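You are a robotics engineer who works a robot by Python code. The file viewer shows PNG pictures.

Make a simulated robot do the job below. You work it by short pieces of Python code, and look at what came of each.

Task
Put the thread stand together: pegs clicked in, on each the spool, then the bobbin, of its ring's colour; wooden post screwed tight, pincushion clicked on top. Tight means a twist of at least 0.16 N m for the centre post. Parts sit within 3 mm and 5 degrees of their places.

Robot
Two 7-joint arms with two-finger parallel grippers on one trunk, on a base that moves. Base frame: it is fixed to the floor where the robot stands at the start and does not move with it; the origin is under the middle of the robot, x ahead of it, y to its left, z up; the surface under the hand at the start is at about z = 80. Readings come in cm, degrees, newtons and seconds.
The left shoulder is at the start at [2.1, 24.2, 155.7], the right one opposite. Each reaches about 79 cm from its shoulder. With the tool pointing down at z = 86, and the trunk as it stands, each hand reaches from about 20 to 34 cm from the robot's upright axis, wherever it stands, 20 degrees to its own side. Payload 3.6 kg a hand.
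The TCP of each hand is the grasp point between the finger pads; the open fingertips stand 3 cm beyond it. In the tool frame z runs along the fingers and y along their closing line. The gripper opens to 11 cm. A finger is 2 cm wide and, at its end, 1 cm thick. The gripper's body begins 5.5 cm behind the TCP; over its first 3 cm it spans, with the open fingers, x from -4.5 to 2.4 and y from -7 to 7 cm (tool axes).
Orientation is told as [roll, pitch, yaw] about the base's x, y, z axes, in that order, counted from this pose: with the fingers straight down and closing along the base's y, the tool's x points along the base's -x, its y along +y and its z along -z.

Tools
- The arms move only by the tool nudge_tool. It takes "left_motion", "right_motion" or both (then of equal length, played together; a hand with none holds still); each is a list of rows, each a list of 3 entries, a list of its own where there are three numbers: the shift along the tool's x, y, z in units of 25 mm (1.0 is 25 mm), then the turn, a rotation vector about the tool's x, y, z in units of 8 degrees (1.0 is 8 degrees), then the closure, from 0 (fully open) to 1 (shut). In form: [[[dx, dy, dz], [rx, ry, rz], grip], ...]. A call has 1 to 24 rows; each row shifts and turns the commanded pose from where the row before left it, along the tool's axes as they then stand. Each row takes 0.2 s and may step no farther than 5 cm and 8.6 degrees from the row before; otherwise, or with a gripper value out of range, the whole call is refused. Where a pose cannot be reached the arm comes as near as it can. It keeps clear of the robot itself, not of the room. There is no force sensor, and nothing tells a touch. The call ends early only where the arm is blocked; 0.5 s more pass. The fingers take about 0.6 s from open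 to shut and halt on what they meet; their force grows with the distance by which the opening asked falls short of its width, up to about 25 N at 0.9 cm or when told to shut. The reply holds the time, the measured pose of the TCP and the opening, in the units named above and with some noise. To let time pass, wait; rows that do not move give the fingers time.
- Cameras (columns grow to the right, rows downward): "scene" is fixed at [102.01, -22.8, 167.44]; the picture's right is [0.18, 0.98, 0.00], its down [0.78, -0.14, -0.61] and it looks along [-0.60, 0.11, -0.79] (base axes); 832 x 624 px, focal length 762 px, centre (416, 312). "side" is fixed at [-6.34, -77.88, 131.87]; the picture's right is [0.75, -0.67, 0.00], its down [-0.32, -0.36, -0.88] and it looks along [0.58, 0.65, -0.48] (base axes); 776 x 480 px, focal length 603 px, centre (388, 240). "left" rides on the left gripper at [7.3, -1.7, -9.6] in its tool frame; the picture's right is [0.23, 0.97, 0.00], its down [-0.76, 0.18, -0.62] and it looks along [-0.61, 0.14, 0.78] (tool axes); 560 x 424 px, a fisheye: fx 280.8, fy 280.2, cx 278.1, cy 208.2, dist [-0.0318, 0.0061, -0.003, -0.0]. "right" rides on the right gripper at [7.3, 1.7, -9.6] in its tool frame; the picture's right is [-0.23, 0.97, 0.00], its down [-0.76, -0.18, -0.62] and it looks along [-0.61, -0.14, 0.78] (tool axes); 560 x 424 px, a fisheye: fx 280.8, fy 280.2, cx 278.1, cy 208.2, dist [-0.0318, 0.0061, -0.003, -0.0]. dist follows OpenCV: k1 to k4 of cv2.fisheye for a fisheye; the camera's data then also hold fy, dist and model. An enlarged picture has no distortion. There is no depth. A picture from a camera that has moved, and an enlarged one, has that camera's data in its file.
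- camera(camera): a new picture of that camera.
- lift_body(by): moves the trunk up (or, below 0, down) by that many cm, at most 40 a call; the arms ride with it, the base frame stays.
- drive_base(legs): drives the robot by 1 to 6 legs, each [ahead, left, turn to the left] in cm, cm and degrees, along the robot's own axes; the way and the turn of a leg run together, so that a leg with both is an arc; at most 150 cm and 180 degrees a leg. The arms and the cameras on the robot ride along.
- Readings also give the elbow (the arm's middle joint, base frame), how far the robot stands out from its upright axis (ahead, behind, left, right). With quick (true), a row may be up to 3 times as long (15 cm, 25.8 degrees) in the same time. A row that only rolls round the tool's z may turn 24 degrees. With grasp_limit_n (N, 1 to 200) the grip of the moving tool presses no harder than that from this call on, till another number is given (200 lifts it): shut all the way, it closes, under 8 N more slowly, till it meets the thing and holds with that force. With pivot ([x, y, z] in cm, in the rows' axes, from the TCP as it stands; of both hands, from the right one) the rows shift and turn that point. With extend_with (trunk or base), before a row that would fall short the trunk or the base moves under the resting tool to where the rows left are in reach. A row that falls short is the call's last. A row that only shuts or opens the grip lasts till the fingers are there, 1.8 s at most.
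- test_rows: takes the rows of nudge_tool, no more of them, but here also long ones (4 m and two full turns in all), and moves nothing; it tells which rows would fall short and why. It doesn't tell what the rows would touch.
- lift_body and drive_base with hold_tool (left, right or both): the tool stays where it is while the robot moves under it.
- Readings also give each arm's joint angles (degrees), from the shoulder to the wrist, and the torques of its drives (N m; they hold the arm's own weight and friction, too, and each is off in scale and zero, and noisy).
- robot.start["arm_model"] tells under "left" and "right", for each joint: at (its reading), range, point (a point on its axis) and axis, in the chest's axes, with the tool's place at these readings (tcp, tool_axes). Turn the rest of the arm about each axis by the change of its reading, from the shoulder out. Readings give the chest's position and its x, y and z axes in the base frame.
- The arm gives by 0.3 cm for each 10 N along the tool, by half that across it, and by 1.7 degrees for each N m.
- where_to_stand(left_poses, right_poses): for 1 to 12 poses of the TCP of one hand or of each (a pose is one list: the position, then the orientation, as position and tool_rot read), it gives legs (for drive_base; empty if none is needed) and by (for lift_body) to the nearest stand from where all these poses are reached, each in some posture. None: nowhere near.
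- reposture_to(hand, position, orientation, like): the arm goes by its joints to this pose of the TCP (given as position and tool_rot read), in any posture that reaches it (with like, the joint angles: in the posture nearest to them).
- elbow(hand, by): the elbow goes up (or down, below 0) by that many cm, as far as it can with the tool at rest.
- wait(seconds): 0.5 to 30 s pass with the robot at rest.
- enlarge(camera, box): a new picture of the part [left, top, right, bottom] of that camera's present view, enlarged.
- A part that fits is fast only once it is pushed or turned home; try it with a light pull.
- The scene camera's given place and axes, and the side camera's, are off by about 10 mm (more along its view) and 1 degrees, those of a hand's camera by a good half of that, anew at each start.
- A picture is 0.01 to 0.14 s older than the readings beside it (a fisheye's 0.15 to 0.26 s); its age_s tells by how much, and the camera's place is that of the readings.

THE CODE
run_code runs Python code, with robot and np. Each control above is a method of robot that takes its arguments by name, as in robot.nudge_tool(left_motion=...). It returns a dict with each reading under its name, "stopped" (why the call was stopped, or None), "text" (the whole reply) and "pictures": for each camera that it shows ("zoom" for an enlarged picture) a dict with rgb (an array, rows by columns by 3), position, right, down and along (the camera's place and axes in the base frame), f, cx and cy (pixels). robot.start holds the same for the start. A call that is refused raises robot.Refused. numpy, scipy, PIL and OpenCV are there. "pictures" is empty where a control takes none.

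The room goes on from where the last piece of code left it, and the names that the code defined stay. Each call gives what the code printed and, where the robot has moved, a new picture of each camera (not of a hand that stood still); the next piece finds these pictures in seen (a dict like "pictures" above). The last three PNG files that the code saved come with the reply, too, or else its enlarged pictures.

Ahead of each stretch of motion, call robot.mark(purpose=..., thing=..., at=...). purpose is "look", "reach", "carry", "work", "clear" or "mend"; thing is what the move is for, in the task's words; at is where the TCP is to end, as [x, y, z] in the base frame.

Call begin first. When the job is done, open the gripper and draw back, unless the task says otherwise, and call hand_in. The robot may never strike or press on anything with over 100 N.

Request:
begin()

```text
The code runs in /workdir/runs/start0.
time: 0.0
left_position: [34.81, 0.96, 108.62]
left_tool_rot: [0.0, -0.1, -0.1]
left_finger_gap: 11.0
left_joint angles: [14.8, -6.4, -37.9, 82.7, 45.9, -121.5, 80.5]
left_joint torques: [9.24, -4.85, -0.14, 5.9, -0.03, -0.02, 0.05]
left_elbow: [12.21, 19.18, 126.46]
right_position: [37.96, -42.47, 111.93]
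right_tool_rot: [0.0, 0.0, -0.1]
right_finger_gap: 11.01
right_joint angles: [17.9, 2.1, 32.4, 87.9, 124.4, 131.0, 98.7]
right_joint torques: [11.91, 4.71, -0.32, 5.31, 0.03, -0.01, -0.07]
right_elbow: [13.87, -26.87, 126.81]
trunk travel left (down, up): [-67.0, 9.3]
robot x, y, heading: [-0.0, -0.05, 0.0]
stands out: [43.1, 27.0, 30.1, 49.4]
chest position: [0.15, 0.11, 155.6]
chest axes: [[1.0, 0.0, -0.0024], [0.0, 1.0, 0.0001], [0.0024, -0.0001, 1.0]]
at 0 s; pictures: scene, right, left, side
```

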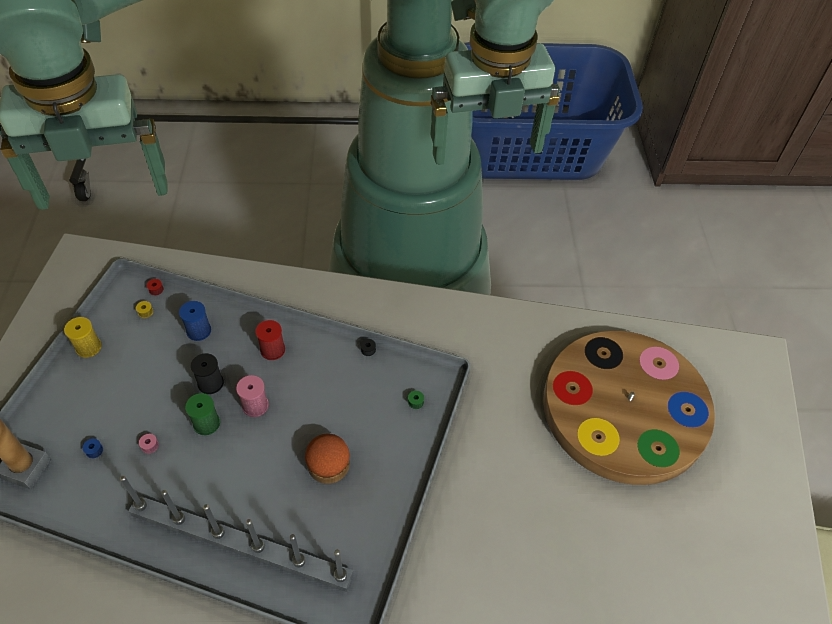

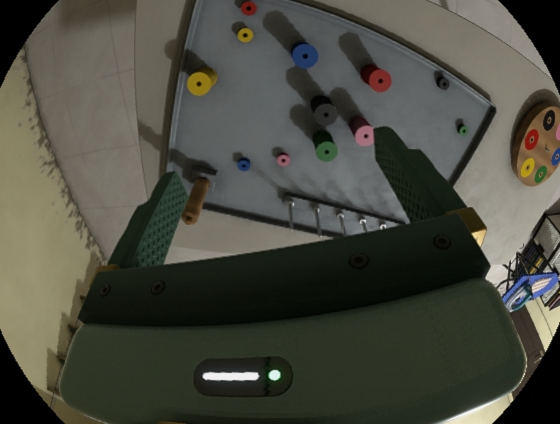

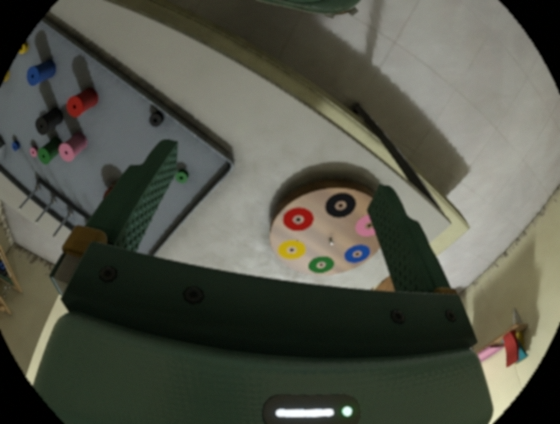

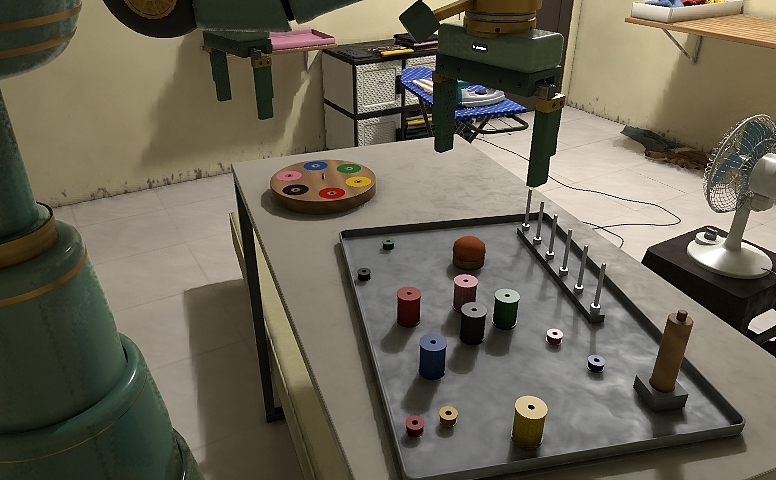

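```python
print(robot.start.keys())
print(robot.start['arm_model'])
for k,v in robot.start['pictures'].items():
    print(k,{a:b for a,b in v.items() if a!='rgb'})
from PIL import Image
def save(p,n): Image.fromarray(p['rgb'] if isinstance(p,dict) else p).save(n)
Z={}
def zoom(cam,box,name=None):
    r=robot.enlarge(camera=cam,box=box); p=r['pictures']['zoom']
    if name: save(p,name+'.png'); Z[name]=p
    return p
p=zoom('scene',[530,310,730,500],'s_base'); print({a:b for a,b in p.items() if a!='rgb'},p['rgb'].shape)
zoom('scene',[100,450,380,610],'s_pegs')
zoom('side',[500,170,640,330],'d_pegs')
```

```text
dict_keys(['stopped', 'text', 'time', 'left_position', 'left_tool_rot', 'left_finger_gap', 'left_joint angles', 'left_joint torques', 'left_elbow', 'right_position', 'right_tool_rot', 'right_finger_gap', 'right_joint angles', 'right_joint torques', 'right_elbow', 'trunk travel left (down, up)', 'robot x, y, heading', 'stands out', 'chest position', 'chest axes', 'pictures', 'arm_model'])
{'left': {'at': [14.76, -6.36, -37.86, 82.75, 45.86, -121.5, 80.47], 'range': [[-66.0, 170.0], [-23.0, 147.0], [-147.0, 147.0], [2.0, 144.0], [-164.0, 164.0], [-164.0, 164.0], [-172.0, 172.0]], 'point': [[1.95, 17.39, 0.02], [1.95, 24.19, 0.02], [4.33, 23.15, -8.97], [12.04, 18.96, -29.18], [19.61, 13.15, -30.73], [34.74, 1.03, -27.92], [34.75, 1.03, -33.42]], 'axis': [[0.0, -1.0, 0.0001], [0.9669, 0.0, 0.2551], [-0.2535, 0.1109, 0.961], [-0.6157, -0.7847, -0.0719], [-0.7722, 0.619, -0.1437], [-0.8552, -0.1431, 0.4981], [-0.0025, 0.0003, 1.0]], 'slides': [False, False, False, False, False, False, False], 'tcp': [34.78, 1.03, -46.92], 'tool_axes': [[-1.0, 0.0, -0.0025], [0.0, 1.0, -0.0003], [0.0025, -0.0003, -1.0]]}, 'right': {'at': [17.91, 2.13, 32.42, 87.94, 124.4, 131.03, 98.73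], 'range': [[-66.0, 170.0], [-23.0, 147.0], [-147.0, 147.0], [2.0, 144.0], [-164.0, 164.0], [-164.0, 164.0], [-172.0, 172.0]], 'point': [[1.95, -17.35, 0.03], [1.95, -24.15, 0.03], [4.83, -24.5, -8.87], [13.87, -26.87, -28.82], [22.13, -31.87, -29.37], [37.94, -42.38, -24.58], [37.96, -42.38, -30.08]], 'axis': [[0.0, -1.0, 0.0001], [-0.9515, 0.0, -0.3078], [0.3075, -0.0372, -0.9508], [-0.5197, -0.8436, -0.1351], [0.8076, -0.5367, 0.2444], [0.8573, 0.1314, -0.4978], [0.0028, -0.0001, -1.0]], 'slides': [False, False, False, False, False, False, False], 'tcp': [38.0, -42.38, -43.58], 'tool_axes': [[-1.0, 0.0, -0.0028], [0.0, 1.0, -0.0001], [0.0028, -0.0001, -1.0]]}}
scene {'position': array([102.01, -22.8 , 167.44]), 'right': array([0.1815, 0.9834, 0.    ]), 'down': array([ 0.7815, -0.1443, -0.607 ]), 'along': array([-0.597 ,  0.1102, -0.7947]), 'f': 762.5, 'cx': 416.0, 'cy': 312.0, 'age_s': 0.102}
right {'position': array([ 30.84, -40.65, 121.52]), 'right': array([2.258e-01, 9.741e-01, 4.000e-04]), 'down': array([ 0.7621, -0.177 ,  0.6228]), 'along': array([ 0.6067, -0.1404, -0.7824]), 'f': 280.8, 'cx': 278.1, 'cy': 208.2, 'fy': 280.2, 'dist': array([-0.0318,  0.0061, -0.003 , -0.    ]), 'model': 'fisheye', 'age_s': 0.235}
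left {'position': array([ 27.62,  -0.94, 118.1 ]), 'right': array([-0.2271,  0.9739,  0.0012]), 'down': array([0.7634, 0.1773, 0.6211]), 'along': array([ 0.6047,  0.1419, -0.7837]), 'f': 280.8, 'cx': 278.1, 'cy': 208.2, 'fy': 280.2, 'dist': array([-0.0318,  0.0061, -0.003 , -0.    ]), 'model': 'fisheye', 'age_s': 0.224}
side {'position': array([ -6.34, -77.88, 131.87]), 'right': array([ 0.7466, -0.6652,  0.    ]), 'down': array([-0.3205, -0.3597, -0.8763]), 'along': array([ 0.5829,  0.6543, -0.4817]), 'f': 602.8, 'cx': 388.0, 'cy': 240.0, 'age_s': 0.106}
{'position': array([102.01, -22.8 , 167.44]), 'right': array([0.1815, 0.9834, 0.    ]), 'down': array([ 0.7815, -0.1443, -0.607 ]), 'along': array([-0.597 ,  0.1102, -0.7947]), 'f': 2504.2, 'cx': -286.8, 'cy': 6.6, 'age_s': 0.102} (624, 832, 3)
at 0 s; pictures: s_base.png, s_pegs.png, d_pegs.png
```

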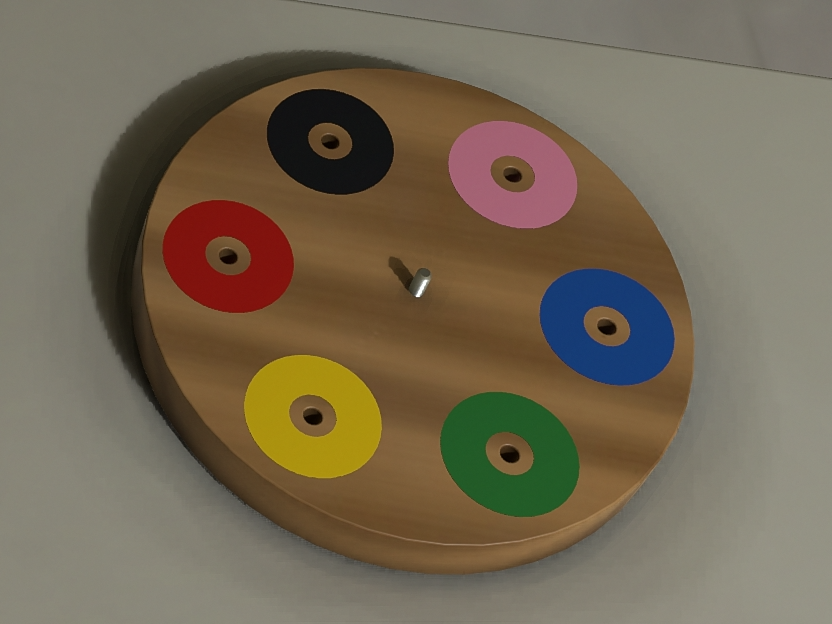

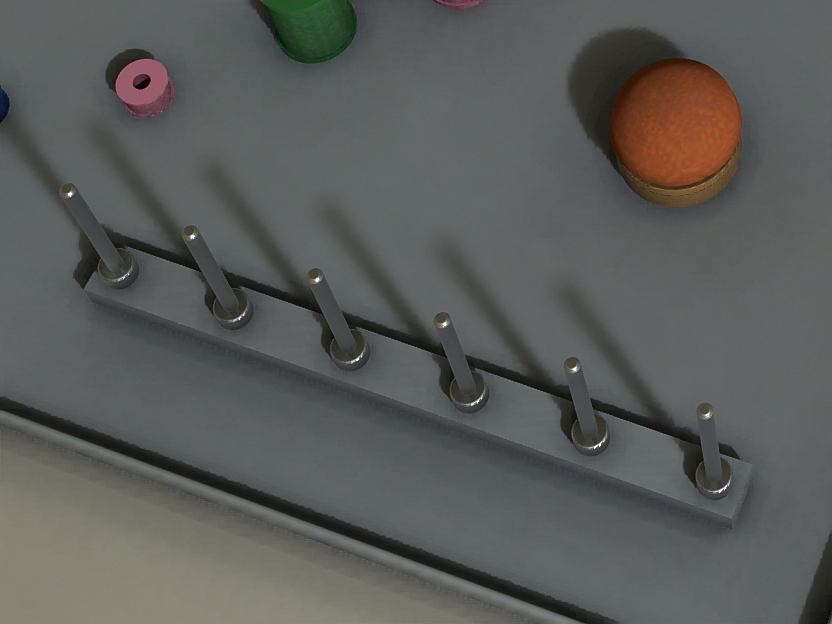

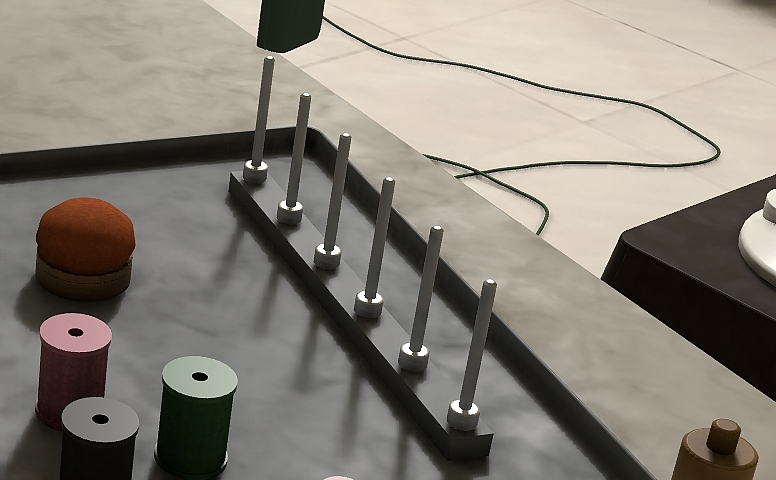

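```python
zoom('side',[610,295,740,425],'d_post')
zoom('side',[255,140,395,225],'d_base')
zoom('side',[340,225,620,460],'d_spools')
```

```text
at 0 s; pictures: d_post.png, d_base.png, d_spools.png
```

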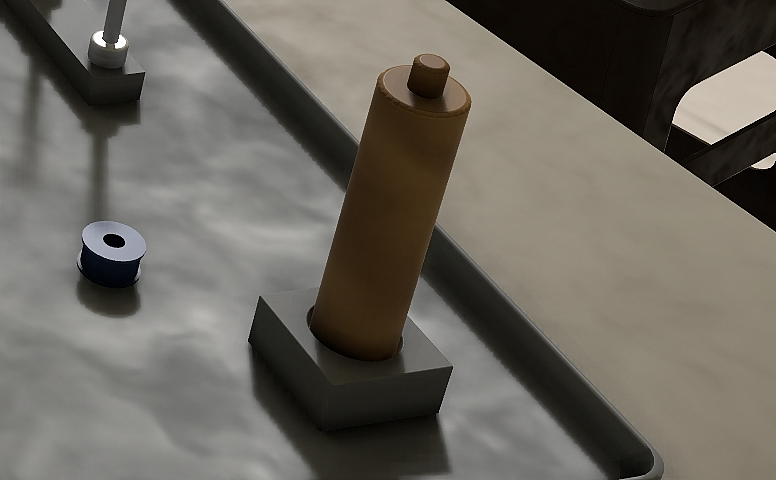

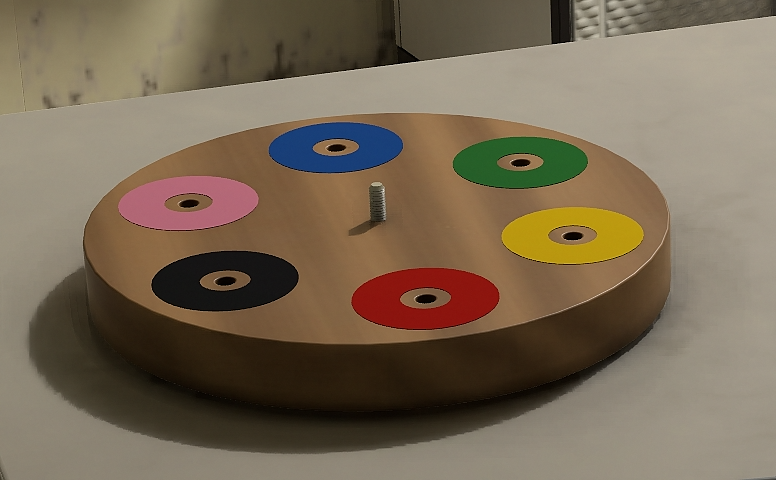

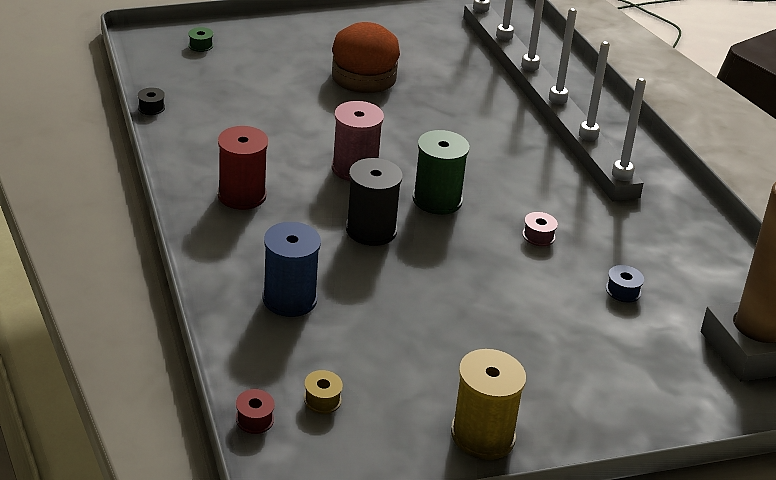

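```python
zoom('scene',[0,250,300,475],'s_spools')
zoom('scene',[220,300,460,480],'s_spools2')
zoom('scene',[0,400,130,500],'s_post')
```

```text
at 0 s; pictures: s_spools.png, s_spools2.png, s_post.png
```

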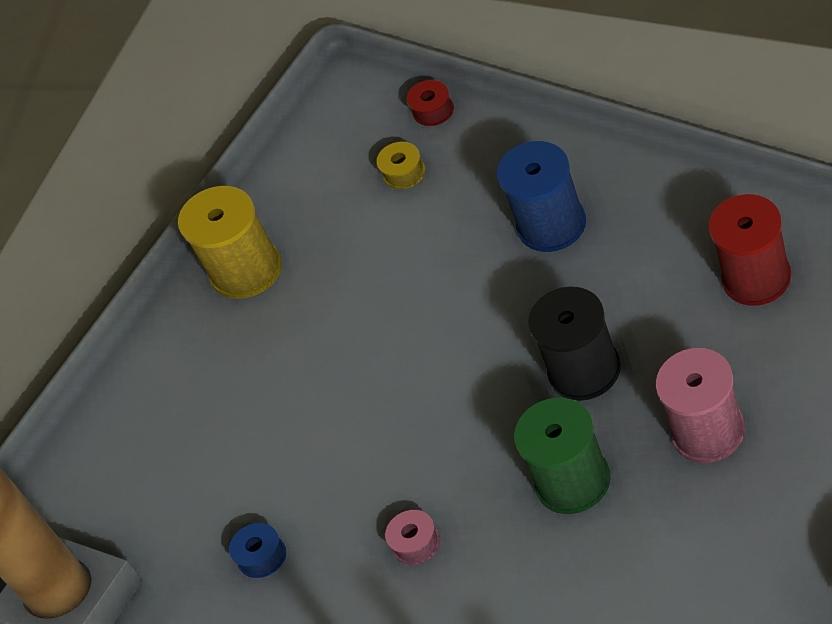

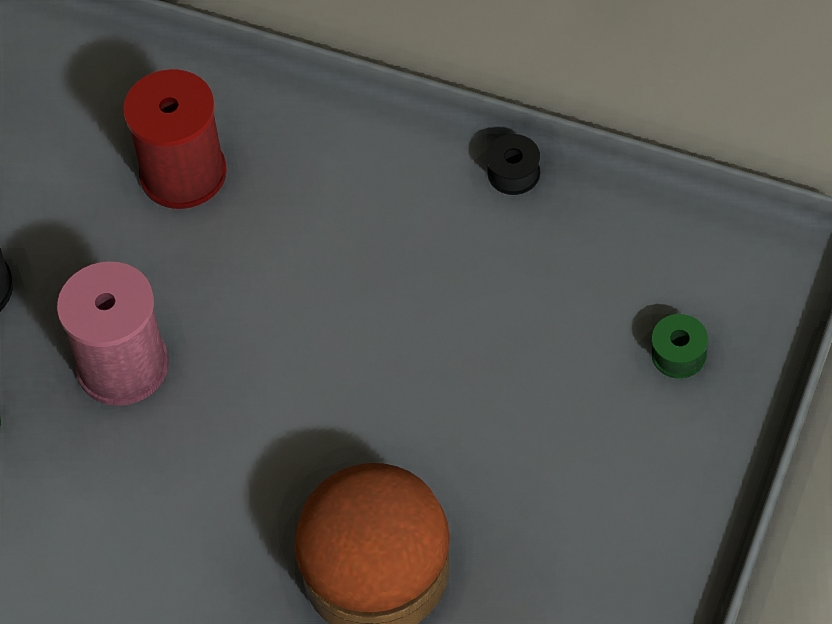

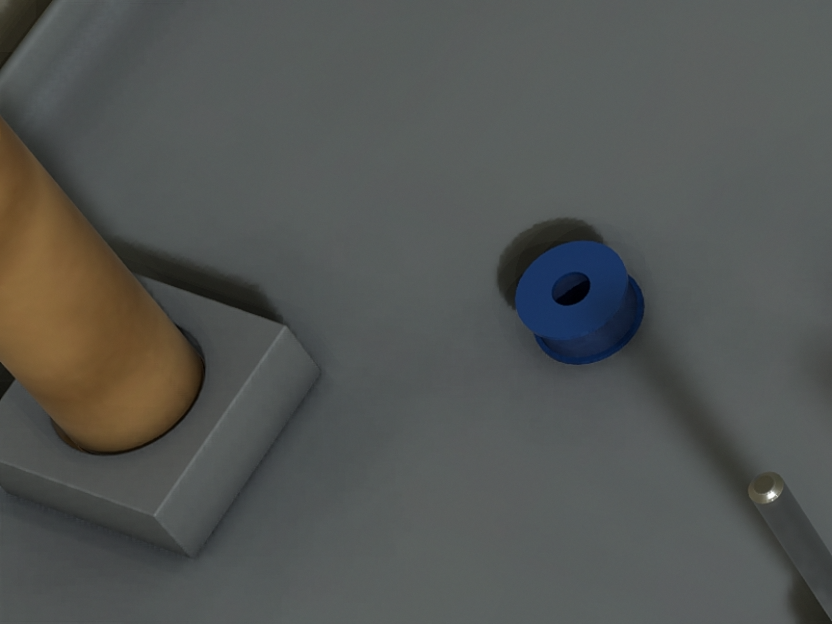

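```python
p=zoom('left',[260,170,400,290],'l_base');print({a:b for a,b in p.items() if a!='rgb'},p['rgb'].shape)
p=zoom('right',[170,0,410,180],'r_spools');print({a:b for a,b in p.items() if a!='rgb'},p['rgb'].shape)
p=zoom('right',[160,140,400,260],'r_pegs');print({a:b for a,b in p.items() if a!='rgb'},p['rgb'].shape)
```

```text
{'position': array([ 27.62,  -0.94, 118.1 ]), 'right': array([-0.2271,  0.9739,  0.0012]), 'down': array([0.7634, 0.1773, 0.6211]), 'along': array([ 0.6047,  0.1419, -0.7837]), 'f': 1018.2, 'cx': 67.6, 'cy': 189.6, 'age_s': 0.224} (560, 560, 3)
{'position': array([ 30.84, -40.65, 121.52]), 'right': array([2.258e-01, 9.741e-01, 4.000e-04]), 'down': array([ 0.7621, -0.177 ,  0.6228]), 'along': array([ 0.6067, -0.1404, -0.7824]), 'f': 465.7, 'cx': 246.1, 'cy': 551.4, 'age_s': 0.235} (560, 560, 3)
{'position': array([ 30.84, -40.65, 121.52]), 'right': array([2.258e-01, 9.741e-01, 4.000e-04]), 'down': array([ 0.7621, -0.177 ,  0.6228]), 'along': array([ 0.6067, -0.1404, -0.7824]), 'f': 596.2, 'cx': 274.7, 'cy': 299.6, 'age_s': 0.235} (560, 560, 3)
at 0 s; pictures: l_base.png, r_spools.png, r_pegs.png
```

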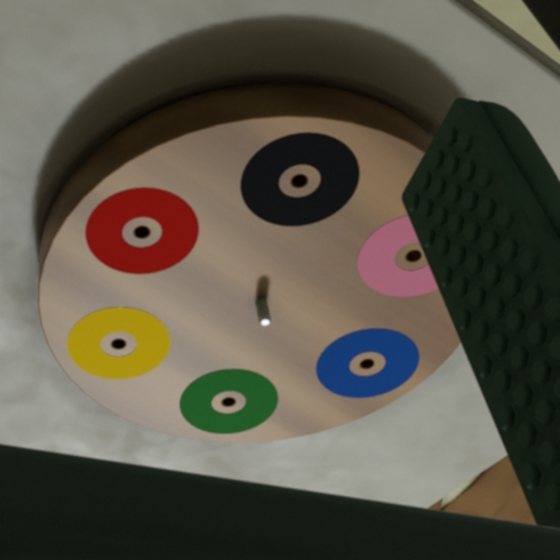

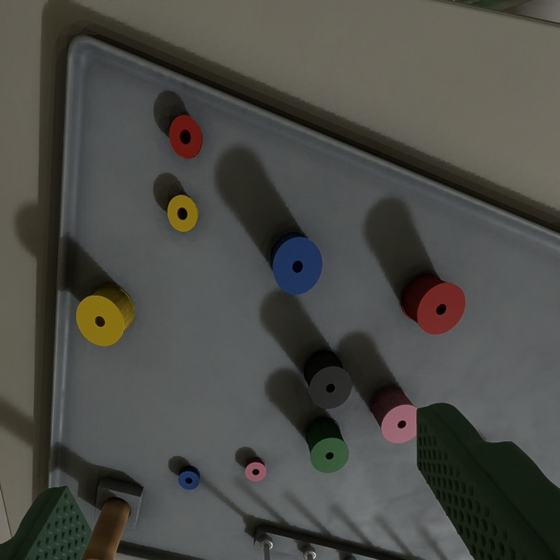

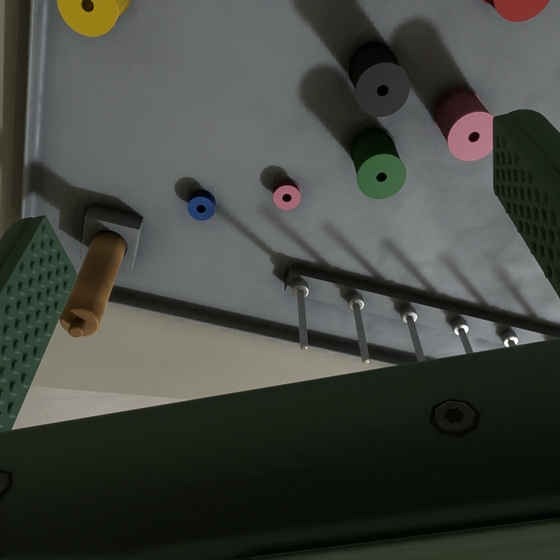

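```python
from scipy.spatial.transform import Rotation as Rot
from scipy.optimize import least_squares
import cv2
np.set_printoptions(precision=3,suppress=True,linewidth=160)
R0=np.diag([-1.,1,-1])
def Rtool(rpy): return Rot.from_euler('xyz',rpy,degrees=True).as_matrix()@R0
def rpy_of(R): return Rot.from_matrix(R@R0.T).as_euler('xyz',degrees=True)
def camR(p): 
    M=np.array([p['right'],p['down'],p['along']]).T
    u,s,vt=np.linalg.svd(M); return u@vt
OBS=[] # (picname, feature, u, v, sigma)
CAM={'s_base':'scene','s_pegs':'scene','s_spools':'scene','s_spools2':'scene','s_post':'scene','d_pegs':'side','d_post':'side','d_base':'side','d_spools':'side','l_base':'left','r_spools':'right','r_pegs':'right'}
def add(pic,d,s=1.0):
    for k,(u,v) in d.items(): OBS.append((pic,k,u,v,s))
add('s_base',dict(h_black=(330,141),h_pink=(513,174),h_blue=(607,327),h_green=(510,453),h_yellow=(313,415),h_red=(228,256),screw=(424,272)))
add('d_base',dict(h_black=(225,281),h_pink=(188,203),h_blue=(336,147),h_green=(520,162),h_yellow=(573,235),h_red=(425,298),screw=(377,185)))
add('l_base',dict(h_black=(299,180),h_pink=(413,256),h_blue=(367,363),h_green=(228,402),h_yellow=(118,343),h_red=(142,232),screw=(265,321)))
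add('s_spools',dict(s_yellow=(216,215),s_blue=(533,169),s_red=(745,223),s_black=(566,317),s_pink=(694,380),s_green=(554,431),b_red=(428,96),b_yellow=(398,158),b_blue=(254,544),b_pink=(409,531)))
add('s_spools2',dict(b_black=(513,156),b_green=(680,338)))
add('d_spools',dict(s_red=(243,139),s_pink=(359,114),s_black=(376,173),s_green=(443,144),s_blue=(292,239),s_yellow=(492,372),b_green=(201,33),b_black=(151,95),b_pink=(540,222),b_blue=(626,276),b_red=(255,403),b_yellow=(323,384)))
add('r_spools',dict(s_yellow=(100,321),s_blue=(297,266),s_red=(441,309),s_black=(330,388),s_green=(329,455),s_pink=(401,424),b_red=(185,137),b_yellow=(182,213),b_blue=(189,480),b_pink=(255,471)))
add('s_pegs',dict(p1=(68,190),p2=(191,233),p3=(316,276),p4=(443,320),p5=(572,365),p6=(705,410)))
add('d_pegs',dict(p6=(269,58),p5=(305,95),p4=(345,135),p3=(388,179),p2=(436,228),p1=(489,282)))
add('r_pegs',dict(p1=(304,347),p2=(366,360),post=(76,331)),1.5)
add('d_post',dict(post=(432,62)))
def ray(p,u,v):
    d=camR(p)@np.array([(u-p['cx'])/p['f'],(v-p['cy'])/p['f'],1]); return np.array(p['position']),d/np.linalg.norm(d)
def tri(rs):
    A=sum(np.eye(3)-np.outer(d,d) for o,d in rs); b=sum((np.eye(3)-np.outer(d,d))@o for o,d in rs); return np.linalg.solve(A,b)
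feats=sorted({o[1] for o in OBS})
P0={k:tri([ray(Z[o[0]],o[2],o[3]) for o in OBS if o[1]==k]) for k in feats}
cams=['scene','side','left','right']
def corr(p,c):
    R=camR(p); return np.array(p['position'])+R@c[:3], R@Rot.from_rotvec(np.radians(c[3:])).as_matrix()
def proj(p,c,X):
    o,R=corr(p,c); q=(np.asarray(X)-o)@R; return np.stack([p['f']*q[...,0]/q[...,2]+p['cx'],p['f']*q[...,1]/q[...,2]+p['cy']],-1)
def res(x):
    C=dict(zip(cams,x[:24].reshape(4,6))); P=dict(zip(feats,x[24:].reshape(-1,3))); r=[]
    for pic,k,u,v,s in OBS: r+=list((proj(Z[pic],C[CAM[pic]],P[k])-[u,v])/s)
    for c in cams:
        sp=np.array([.6,.6,1.0,.6,.6,.6])*(1 if c in('scene','side') else .55); r+=list(C[c]/sp)
    for pre in ['h_','s_','b_','p']:
        zs=np.array([P[k][2] for k in feats if k.startswith(pre) and k!='post']); r+=list((zs-zs.mean())/0.02)
    return np.array(r)
s=least_squares(res,np.concatenate([np.zeros(24)]+[P0[k] for k in feats]))
C=dict(zip(cams,s.x[:24].reshape(4,6))); P=dict(zip(feats,s.x[24:].reshape(-1,3)))
print(s.cost); print(C)
for k in feats: print(k,P[k],P0[k])
```

```text
14.240375109358283
{'scene': array([-0.472,  0.241,  0.375, -0.477,  1.99 , -0.091]), 'side': array([ 0.134,  0.448, -0.11 , -0.223, -0.335, -0.262]), 'left': array([ 0.079, -0.26 , -0.021,  0.282,  0.155, -0.272]), 'right': array([ 0.248,  0.358, -0.433, -0.116,  0.073,  0.187])}
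b_black [ 43.688 -15.483  81.419] [ 42.827 -18.044  83.577]
b_blue [ 52.371 -51.144  81.423] [ 51.581 -52.183  83.037]
b_green [ 52.957 -10.707  81.422] [ 52.035 -13.198  83.474]
b_pink [ 52.95  -44.492  81.419] [ 52.011 -45.694  83.105]
b_red [ 27.923 -43.663  81.424] [ 27.676 -45.057  83.892]
b_yellow [ 31.715 -45.122  81.424] [ 31.332 -46.431  83.765]
h_black [51.503 15.283 82.604] [50.649 12.996 84.626]
h_blue [61.763 22.981 82.607] [60.625 20.447 84.577]
h_green [66.192 17.086 82.615] [65.059 14.914 84.431]
h_pink [54.414 22.091 82.61 ] [53.435 19.455 84.73 ]
h_red [55.963  9.407 82.608] [55.09   7.48  84.414]
h_yellow [63.295 10.285 82.614] [62.294  8.395 84.328]
p1 [ 61.412 -45.134  89.233] [ 60.455 -46.223  90.417]
p2 [ 63.937 -40.785  89.23 ] [ 62.875 -41.95   90.363]
p3 [ 66.438 -36.449  89.234] [ 65.578 -38.084  90.792]
p4 [ 68.934 -32.143  89.234] [ 68.057 -33.802  90.768]
p5 [ 71.416 -27.847  89.232] [ 70.515 -29.527  90.742]
p6 [ 73.892 -23.525  89.234] [ 72.975 -25.247  90.75 ]
post [ 53.418 -59.018  92.662] [ 52.953 -58.967  93.186]
s_black [ 45.171 -36.721  84.809] [ 44.264 -38.225  86.787]
s_blue [ 36.294 -37.94   84.808] [ 35.683 -39.48   87.052]
s_green [ 51.088 -37.469  84.805] [ 50.054 -38.885  86.537]
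s_pink [ 49.594 -31.243  84.806] [ 48.521 -32.903  86.66 ]
s_red [ 41.331 -28.226  84.809] [ 40.469 -30.143  87.007]
s_yellow [ 36.398 -52.575  84.809] [ 35.923 -53.614  86.691]
screw [58.83  16.158 83.978] [57.819 13.959 85.828]
at 0 s; pictures: none, as the robot has not moved
```

```python
S0=robot.start['pictures']
def onplane(p,c,u,v,z):
    o,R=corr(p,c); d=R@np.array([(u-p['cx'])/p['f'],(v-p['cy'])/p['f'],1]); return o+d*(z-o[2])/d[2]
U=np.array([np.cos(np.radians(-30)),np.sin(np.radians(-30)),0]);V=np.array([-U[1],U[0],0])
for n,uv in dict(tr=(65,234),tl=(787,338),tl2=(828,620),tray1=(116,257),tray2=(468,361)).items():
    X=onplane(S0['scene'],C['scene'],*uv,80 if n[0:2]!='tra' else 81.5); print(n,X,X@U,X@V)
for k in feats: print(k,round(P[k]@U,2),round(P[k]@V,2))
zoom('side',[0,180,420,480],'d_under')
zoom('scene',[300,0,620,320],'s_robot')
def ask(**k):
    try:
        r=robot.where_to_stand(**k); print(r['text'])
    except Exception as e: print('ERR',e)
ps=[list(P[k][:2])+[z,0,0,-30] for k,z in [('p1',88),('p6',88),('h_blue',90),('h_green',90),('h_pink',90)]]
ask(right_poses=ps)
ask(right_poses=ps+[list(P['post'][:2])+[92,0,0,-30]])
ask(left_poses=ps)
```

```text
tr [ 14.232 -57.199  80.   ] 40.924767705513545 -42.41954816697772
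tl [52.304 43.099 80.   ] 23.74729335837087 63.47737298289226
tl2 [88.537 28.798 80.   ] 62.276027216075136 69.20826816696704
tray1 [ 20.296 -49.547  80.   ] 42.35074160639902 -32.76077690899826
tray2 [47.816 -2.379 80.   ] 42.59898697376275 21.84781783039769
b_black 45.58 8.44
b_blue 70.93 -18.11
b_green 51.22 17.21
b_pink 68.1 -12.06
b_red 46.01 -23.85
b_yellow 50.03 -23.22
h_black 36.96 38.99
h_blue 42.0 50.78
h_green 48.78 47.89
h_pink 36.08 46.34
h_red 43.76 36.13
h_yellow 49.67 40.55
p1 75.75 -8.38
p2 75.76 -3.35
p3 75.76 1.65
p4 75.77 6.63
p5 75.77 11.59
p6 75.75 16.57
post 75.77 -24.4
s_black 57.48 -9.22
s_blue 50.4 -14.71
s_green 62.98 -6.91
s_pink 58.57 -2.26
s_red 49.91 -3.78
s_yellow 57.81 -27.33
screw 42.87 43.41
legs: [[7.5, 7.5, 0.0], [0.0, 0.0, 15.0]]
by: -60.0
legs: [[7.5, 0.0, 0.0], [0.0, 0.0, 30.0]]
by: -50.0
legs: [[0.0, -7.5, 0.0], [0.0, 0.0, -60.0]]
by: -60.0
at 0 s; pictures: scene, side, d_under.png, s_robot.png
```

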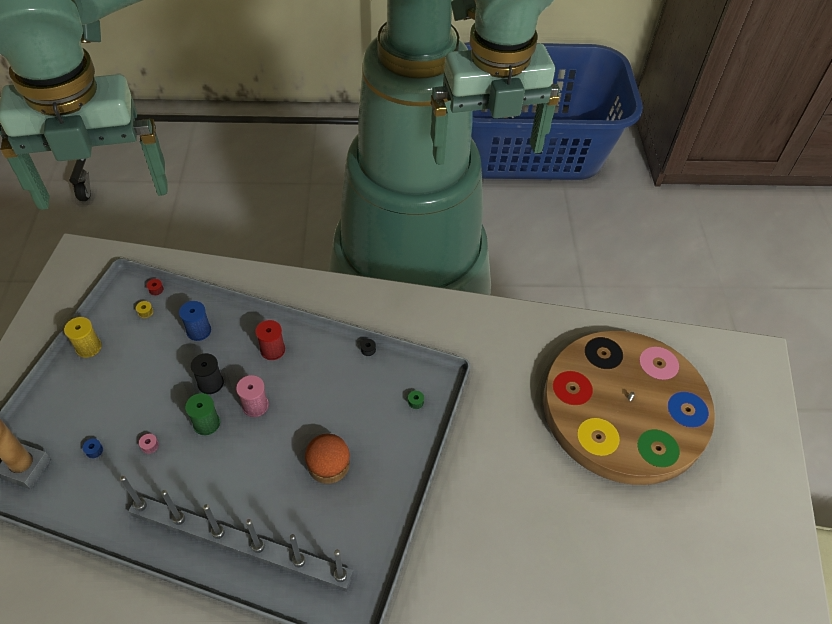

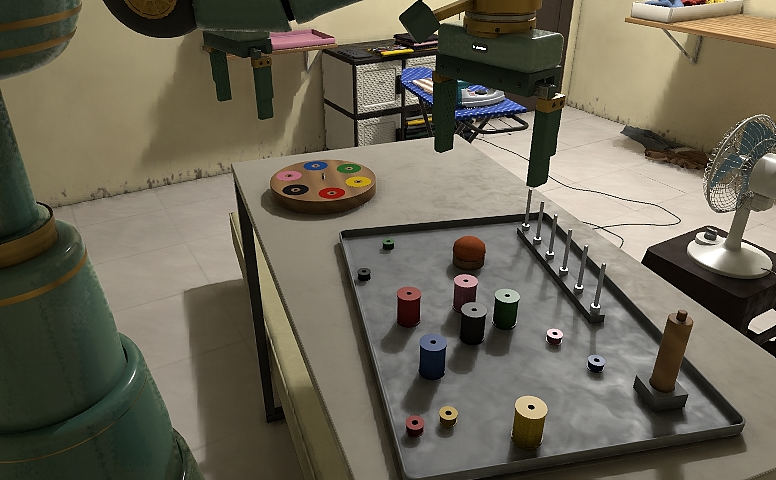

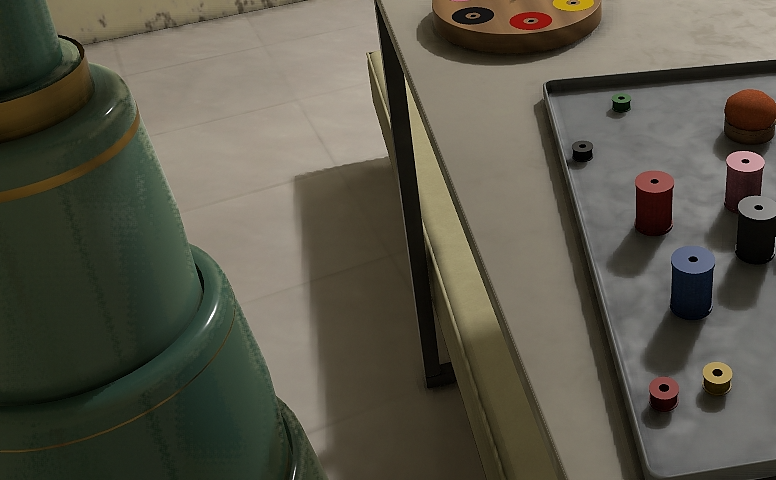

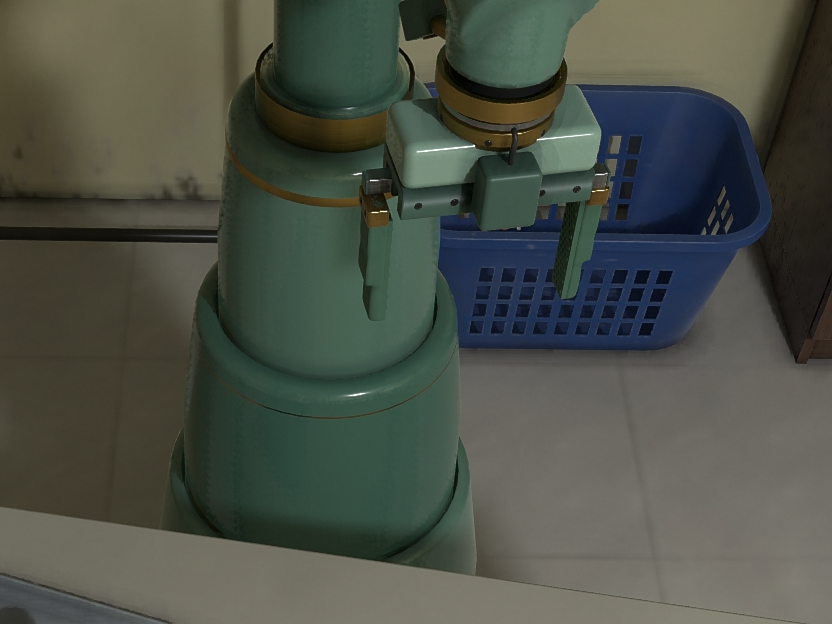

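```python
p=zoom('left',[130,0,470,200],'l_floor');print({a:b for a,b in p.items() if a!='rgb'},p['rgb'].shape)
p=zoom('right',[340,0,540,130],'r_floor');print({a:b for a,b in p.items() if a!='rgb'},p['rgb'].shape)
Image.fromarray(cv2.resize(S0['left']['rgb'],None,fx=2,fy=2,interpolation=cv2.INTER_CUBIC)).save('l2.png')
```

```text
{'position': array([ 27.62,  -0.94, 118.1 ]), 'right': array([-0.227,  0.974,  0.001]), 'down': array([0.763, 0.177, 0.621]), 'along': array([ 0.605,  0.142, -0.784]), 'f': 288.4, 'cx': 225.8, 'cy': 465.7, 'age_s': 0.224} (560, 560, 3)
{'position': array([ 30.84, -40.65, 121.52]), 'right': array([0.226, 0.974, 0.   ]), 'down': array([ 0.762, -0.177,  0.623]), 'along': array([ 0.607, -0.14 , -0.782]), 'f': 292.7, 'cx': -67.9, 'cy': 627.5, 'age_s': 0.235} (560, 560, 3)
at 0 s; pictures: l_floor.png, r_floor.png, l2.png
```

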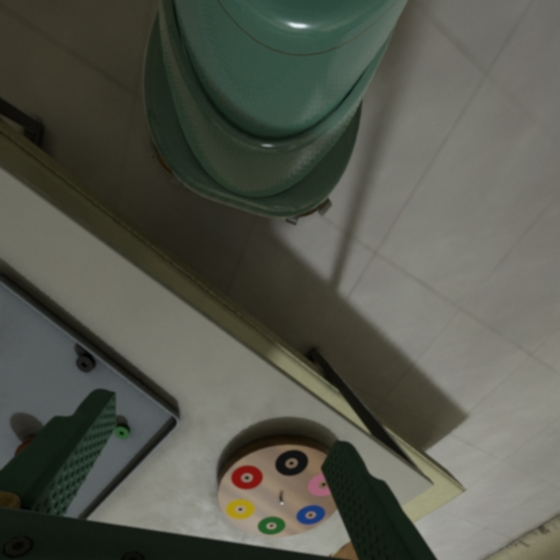

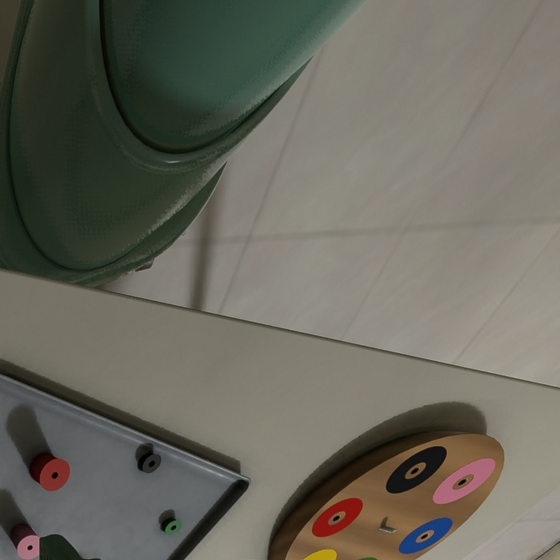

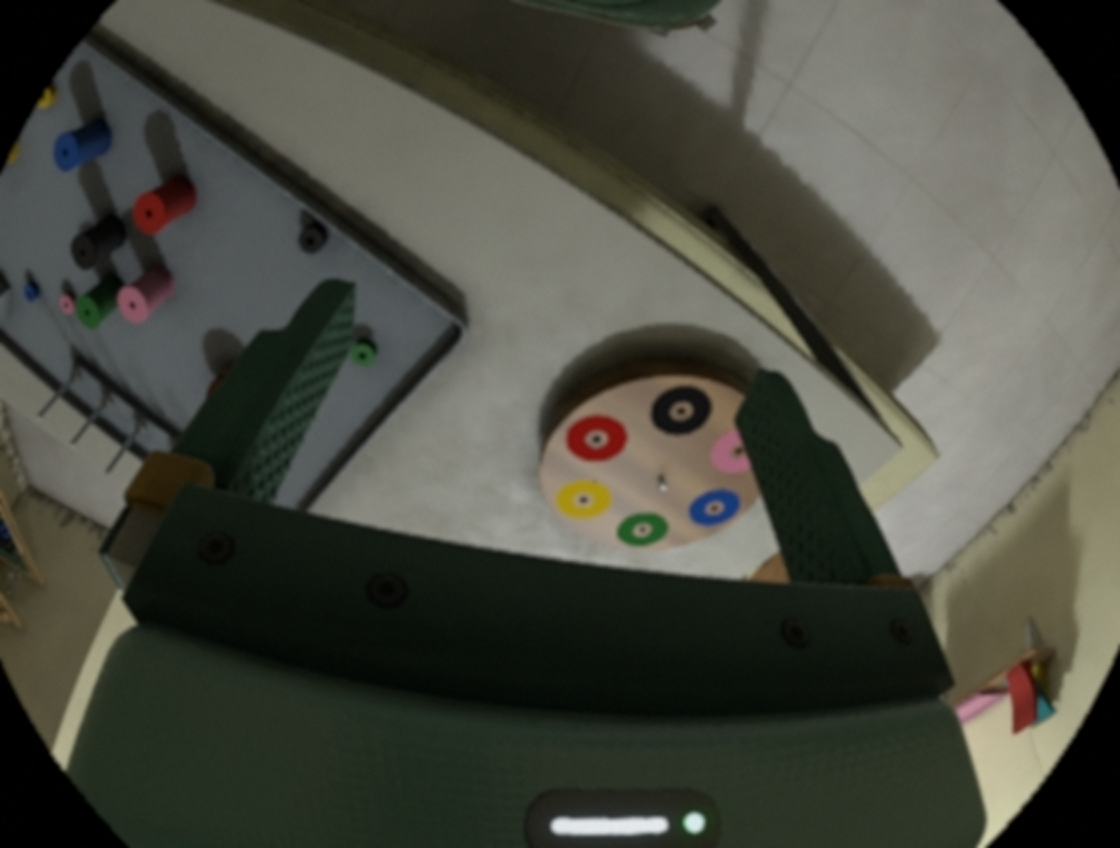

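```python
e1=onplane(S0['scene'],C['scene'],65,234,80);e2=onplane(S0['scene'],C['scene'],787,338,80)
Bv=(e2-e1)/np.linalg.norm(e2-e1); Av=np.array([Bv[1],-Bv[0],0]); print(Av,np.degrees(np.arctan2(Av[1],Av[0])),e1@Av)
ab=lambda X:np.array([X[:2]@Av[:2],X[:2]@Bv[:2]])
for n,uv,z in [('leg1',(312,350),0),('leg2',(42,125),0),('wheel',(330,208),5),('wheel',(292,222),5),('wheel2',(160,168),5),('front',(220,204),15),('bench',(200,250),45),('bench',(200,250),65),('benchcorner',(464,489),45),('tablecorner',(432,484),80)]:
    X=onplane(Z['l_floor'],C['left'],*uv,z);print(n,X,ab(X),np.hypot(*X[:2]))
X=onplane(S0['side'],C['side'],266,420,0);print('leg side',X,ab(X))
X=tri([ray(Z['l_floor'],464,489),ray(S0['side'],230,213)]);print('bench corner',X,ab(X))
AM=robot.start['arm_model']
def fk(hand,q,full=False):
    m=AM[hand]; R=np.eye(3); t=np.zeros(3); pts=[]; axs=[]
    for i in range(7):
        a=np.array(m['axis'][i]);a=a/np.linalg.norm(a); p=np.array(m['point'][i])
        pts.append(R@p+t); axs.append(R@a)
        Ri=Rot.from_rotvec(a*np.radians(q[i]-m['at'][i])).as_matrix()
        t=R@(p-Ri@p)+t; R=R@Ri
    pos=R@np.array(m['tcp'])+t; Rt=R@np.array(m['tool_axes']).T
    return (pos,Rt,np.array(pts),np.array(axs)) if full else (pos,Rt)
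def ik(hand,pos,Rt,q0,w=0.002):
    m=AM[hand]; rg=np.array(m['range'])
    def f(q):
        p,R=fk(hand,q); return np.concatenate([p-pos,20*Rot.from_matrix(R@Rt.T).as_rotvec(),w*(q-q0)])
    s=least_squares(f,np.clip(q0,rg[:,0]+3.1,rg[:,1]-3.1),bounds=(rg[:,0]+3,rg[:,1]-3)); return s.x,np.linalg.norm(s.fun[:6])
for k in feats: print(k,ab(P[k]))
```

```text
[ 0.935 -0.355  0.   ] -20.78633719217552 33.60468808451197
leg1 [52.92  40.274  0.   ] [35.183 56.433] 66.50156893610718
leg2 [ 15.28 -54.74   0.  ] [ 33.712 -45.755] 56.83276433461277
wheel [13.256 27.107  5.   ] [ 2.774 30.047] 30.174407951623106
wheel [18.784 17.448  5.   ] [11.369 22.978] 25.636906191255523
wheel2 [ 16.553 -22.069   5.   ] [ 23.307 -14.758] 27.586314231420847
front [20.554 -4.09  15.   ] [20.667  3.471] 20.956462263013844
bench [30.238 -5.581 45.   ] [30.251  5.513] 30.74913208970754
bench [29.458 -4.301 65.   ] [29.067  6.433] 29.770199736393828
benchcorner [73.964 94.343 45.   ] [ 35.669 114.451] 119.88007321340083
tablecorner [51.908 42.291 80.   ] [33.521 57.96 ] 66.95509910079178
leg side [51.672 41.827  0.   ] [33.465 57.442]
bench corner [ 83.002 110.118  33.4  ] [ 38.521 132.407]
b_black [46.339  1.029]
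b_blue [ 67.112 -29.229]
b_green [53.31   8.784]
b_pink [ 65.293 -22.805]
b_red [ 41.601 -30.911]
b_yellow [ 45.664 -30.93 ]
h_black [42.727 32.566]
h_blue [49.588 43.404]
h_green [55.82  39.464]
h_pink [43.033 39.964]
h_red [48.982 28.655]
h_yellow [55.525 32.078]
p1 [ 73.432 -20.402]
p2 [ 74.25 -15.44]
p3 [ 75.049 -10.498]
p4 [75.854 -5.587]
p5 [76.65 -0.69]
p6 [77.431  4.23 ]
post [ 70.886 -36.22 ]
s_black [ 55.263 -18.301]
s_blue [ 47.396 -22.59 ]
s_green [ 61.06 -16.9 ]
s_pink [ 57.453 -11.609]
s_red [ 48.658 -11.721]
s_yellow [ 52.687 -36.236]
screw [49.267 35.984]
at 0 s; pictures: none, as the robot has not moved
```

```python
def tochest(X,Rt,st):
    x,y,h,z=st; Rc=Rot.from_euler('z',h,degrees=True).as_matrix()
    return Rc.T@(np.array(X)-[x,y,z]),Rc.T@Rt,Rc
st=list((5*Av+8*Bv)[:2])+[34,122.6]; print(st)
q=np.array(AM['right']['at'])
for k,z,yaw in [('p6',89,0),('p1',89,-20),('post',92,-30),('b_blue',83.5,-20),('s_yellow',85,-40),('b_red',83.5,-40),('s_red',85,-20),('b_black',83.5,0),('b_green',83.5,0),('h_red',90,30),('h_blue',90,30),('h_green',90,30),('h_blue',100,30),('screw',104,30)]:
    X=np.array([*P[k][:2],z]); p,R,Rc=tochest(X,Rtool([0,0,yaw]),st)
    q,e=ik('right',p,R,q); pts=fk('right',q,True)[2]
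    print(k,q.round(0),round(e,2),'elbow',(Rc@pts[3]+[st[0],st[1],st[3]]).round(0))
rs=[robot.camera(camera='right') for i in range(8)]
print(rs[0]['text'])
print(np.std([r['pictures']['right']['position'] for r in rs],0),np.std([r['pictures']['right']['along'] for r in rs],0))
print([r.get('right_position') for r in rs])
```

```text
[np.float64(7.513623907780158), np.float64(5.704862467442528), 34, 122.6]
p6 [ 37.  27.  41.  63. 121. 136. 113.] 0.0 elbow [ 46. -16. 102.]
p1 [ 14.  38.  69.  71. 122. 144. 103.] 0.0 elbow [ 40. -27. 101.]
post [  4.  53.  92.  53. 124. 133. 102.] 0.0 elbow [ 38. -35. 106.]
b_blue [  6.  33.  88.  71. 127. 131.  97.] 0.0 elbow [ 36. -28.  98.]
s_yellow [-13.  19. 101.  93. 127. 151.  94.] 0.0 elbow [ 24. -28.  95.]
b_red [  6.   5. 119. 116. 100. 161.  59.] 0.01 elbow [ 27. -17.  92.]
s_red [ 23. -12.  91. 131.  88. 155.  64.] 0.0 elbow [30. -3. 94.]
b_black [ -3. -20.  49. 133. 100. 156.  91.] 0.0 elbow [18. -6. 93.]
b_green [ 11. -13.  42. 117.  96. 154.  99.] 0.0 elbow [26. -4. 93.]
h_red [ 26. -20.  19. 102.  79. 161.  88.] 0.58 elbow [30.  3. 97.]
h_blue [ 49. -20.  20.  59. 105. 129. 132.] 0.0 elbow [ 37.   8. 105.]
h_green [ 49. -13.  23.  60. 106. 131. 123.] 0.0 elbow [ 40.   6. 105.]
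h_blue [ 55. -20.  16.  66.  81. 161. 106.] 0.0 elbow [ 39.   9. 108.]
screw [ 46. -20.  15.  89.  76. 161.  95.] 6.03 elbow [ 36.   8. 104.]
taken
[0. 0. 0.] [0. 0. 0.]
[None, None, None, None, None, None, None, None]
at 0 s; pictures: none, as the robot has not moved
```

```python
th=np.radians(34); M=np.array([[np.sin(th),-(1-np.cos(th))],[1-np.cos(th),np.sin(th)]])/th
leg=np.linalg.solve(M,[7.5,5.7]); print(leg)
robot.mark(purpose='reach',thing='pegs',at=[62.8,-8.3,111.9])
r=robot.drive_base(legs=[[float(leg[0]),float(leg[1]),34.0]]); print(r['text'])
if not r['stopped']:
    r=robot.lift_body(by=-28,hold_tool='right'); print(r['text'])
```

```text
[8.97  3.306]
time: 3.6
left_position: [35.39, 26.43, 108.68]
left_tool_rot: [0.0, 0.0, 34.8]
left_finger_gap: 11.0
left_joint angles: [17.5, -3.2, -42.7, 82.8, 50.9, -120.8, 84.6]
left_joint torques: [9.67, -4.64, 0.6, 5.92, -0.05, 0.0, 0.06]
left_elbow: [6.76, 30.16, 126.3]
right_position: [62.91, -7.41, 111.87]
right_tool_rot: [0.1, 0.1, 34.8]
right_finger_gap: 11.01
right_joint angles: [17.9, 2.2, 32.4, 88.0, 124.3, 131.2, 98.6]
right_joint torques: [12.04, 4.4, -0.33, 5.39, 0.04, -0.01, -0.07]
right_elbow: [34.17, -8.39, 126.59]
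trunk travel left (down, up): [-66.9, 9.4]
robot x, y, heading: [7.52, 5.58, 34.9]
stands out: [43.0, 32.0, 30.3, 49.5]
chest position: [7.46, 5.71, 155.51]
chest axes: [[0.821, 0.571, -0.002], [-0.571, 0.821, 0.0004], [0.0019, 0.0008, 1.0]]
time: 5.1
left_position: [35.38, 26.4, 102.38]
left_tool_rot: [0.0, 0.0, 34.8]
left_finger_gap: 11.0
left_joint angles: [17.5, -3.1, -42.7, 83.4, 51.1, -121.3, 85.0]
left_joint torques: [9.46, -4.43, 0.52, 5.92, -0.05, 0.05, 0.03]
left_elbow: [6.78, 30.29, 120.41]
right_position: [62.97, -7.32, 111.82]
right_tool_rot: [0.1, 0.1, 34.8]
right_finger_gap: 11.01
right_joint angles: [16.4, 11.6, 22.7, 97.2, 116.2, 157.6, 88.6]
right_joint torques: [11.63, 5.97, 1.21, 4.79, 0.1, -0.07, -0.09]
right_elbow: [36.11, -12.55, 120.63]
right hand out of reach, approached as far as the arm can: row 1
trunk travel left (down, up): [-60.6, 15.7]
robot x, y, heading: [7.53, 5.57, 34.9]
stands out: [42.7, 32.0, 30.4, 49.4]
chest position: [7.69, 5.88, 149.2]
chest axes: [[0.8209, 0.571, -0.0067], [-0.571, 0.8209, 0.0003], [0.0056, 0.0036, 1.0]]
at 5 s; pictures: scene, right, left, side
```

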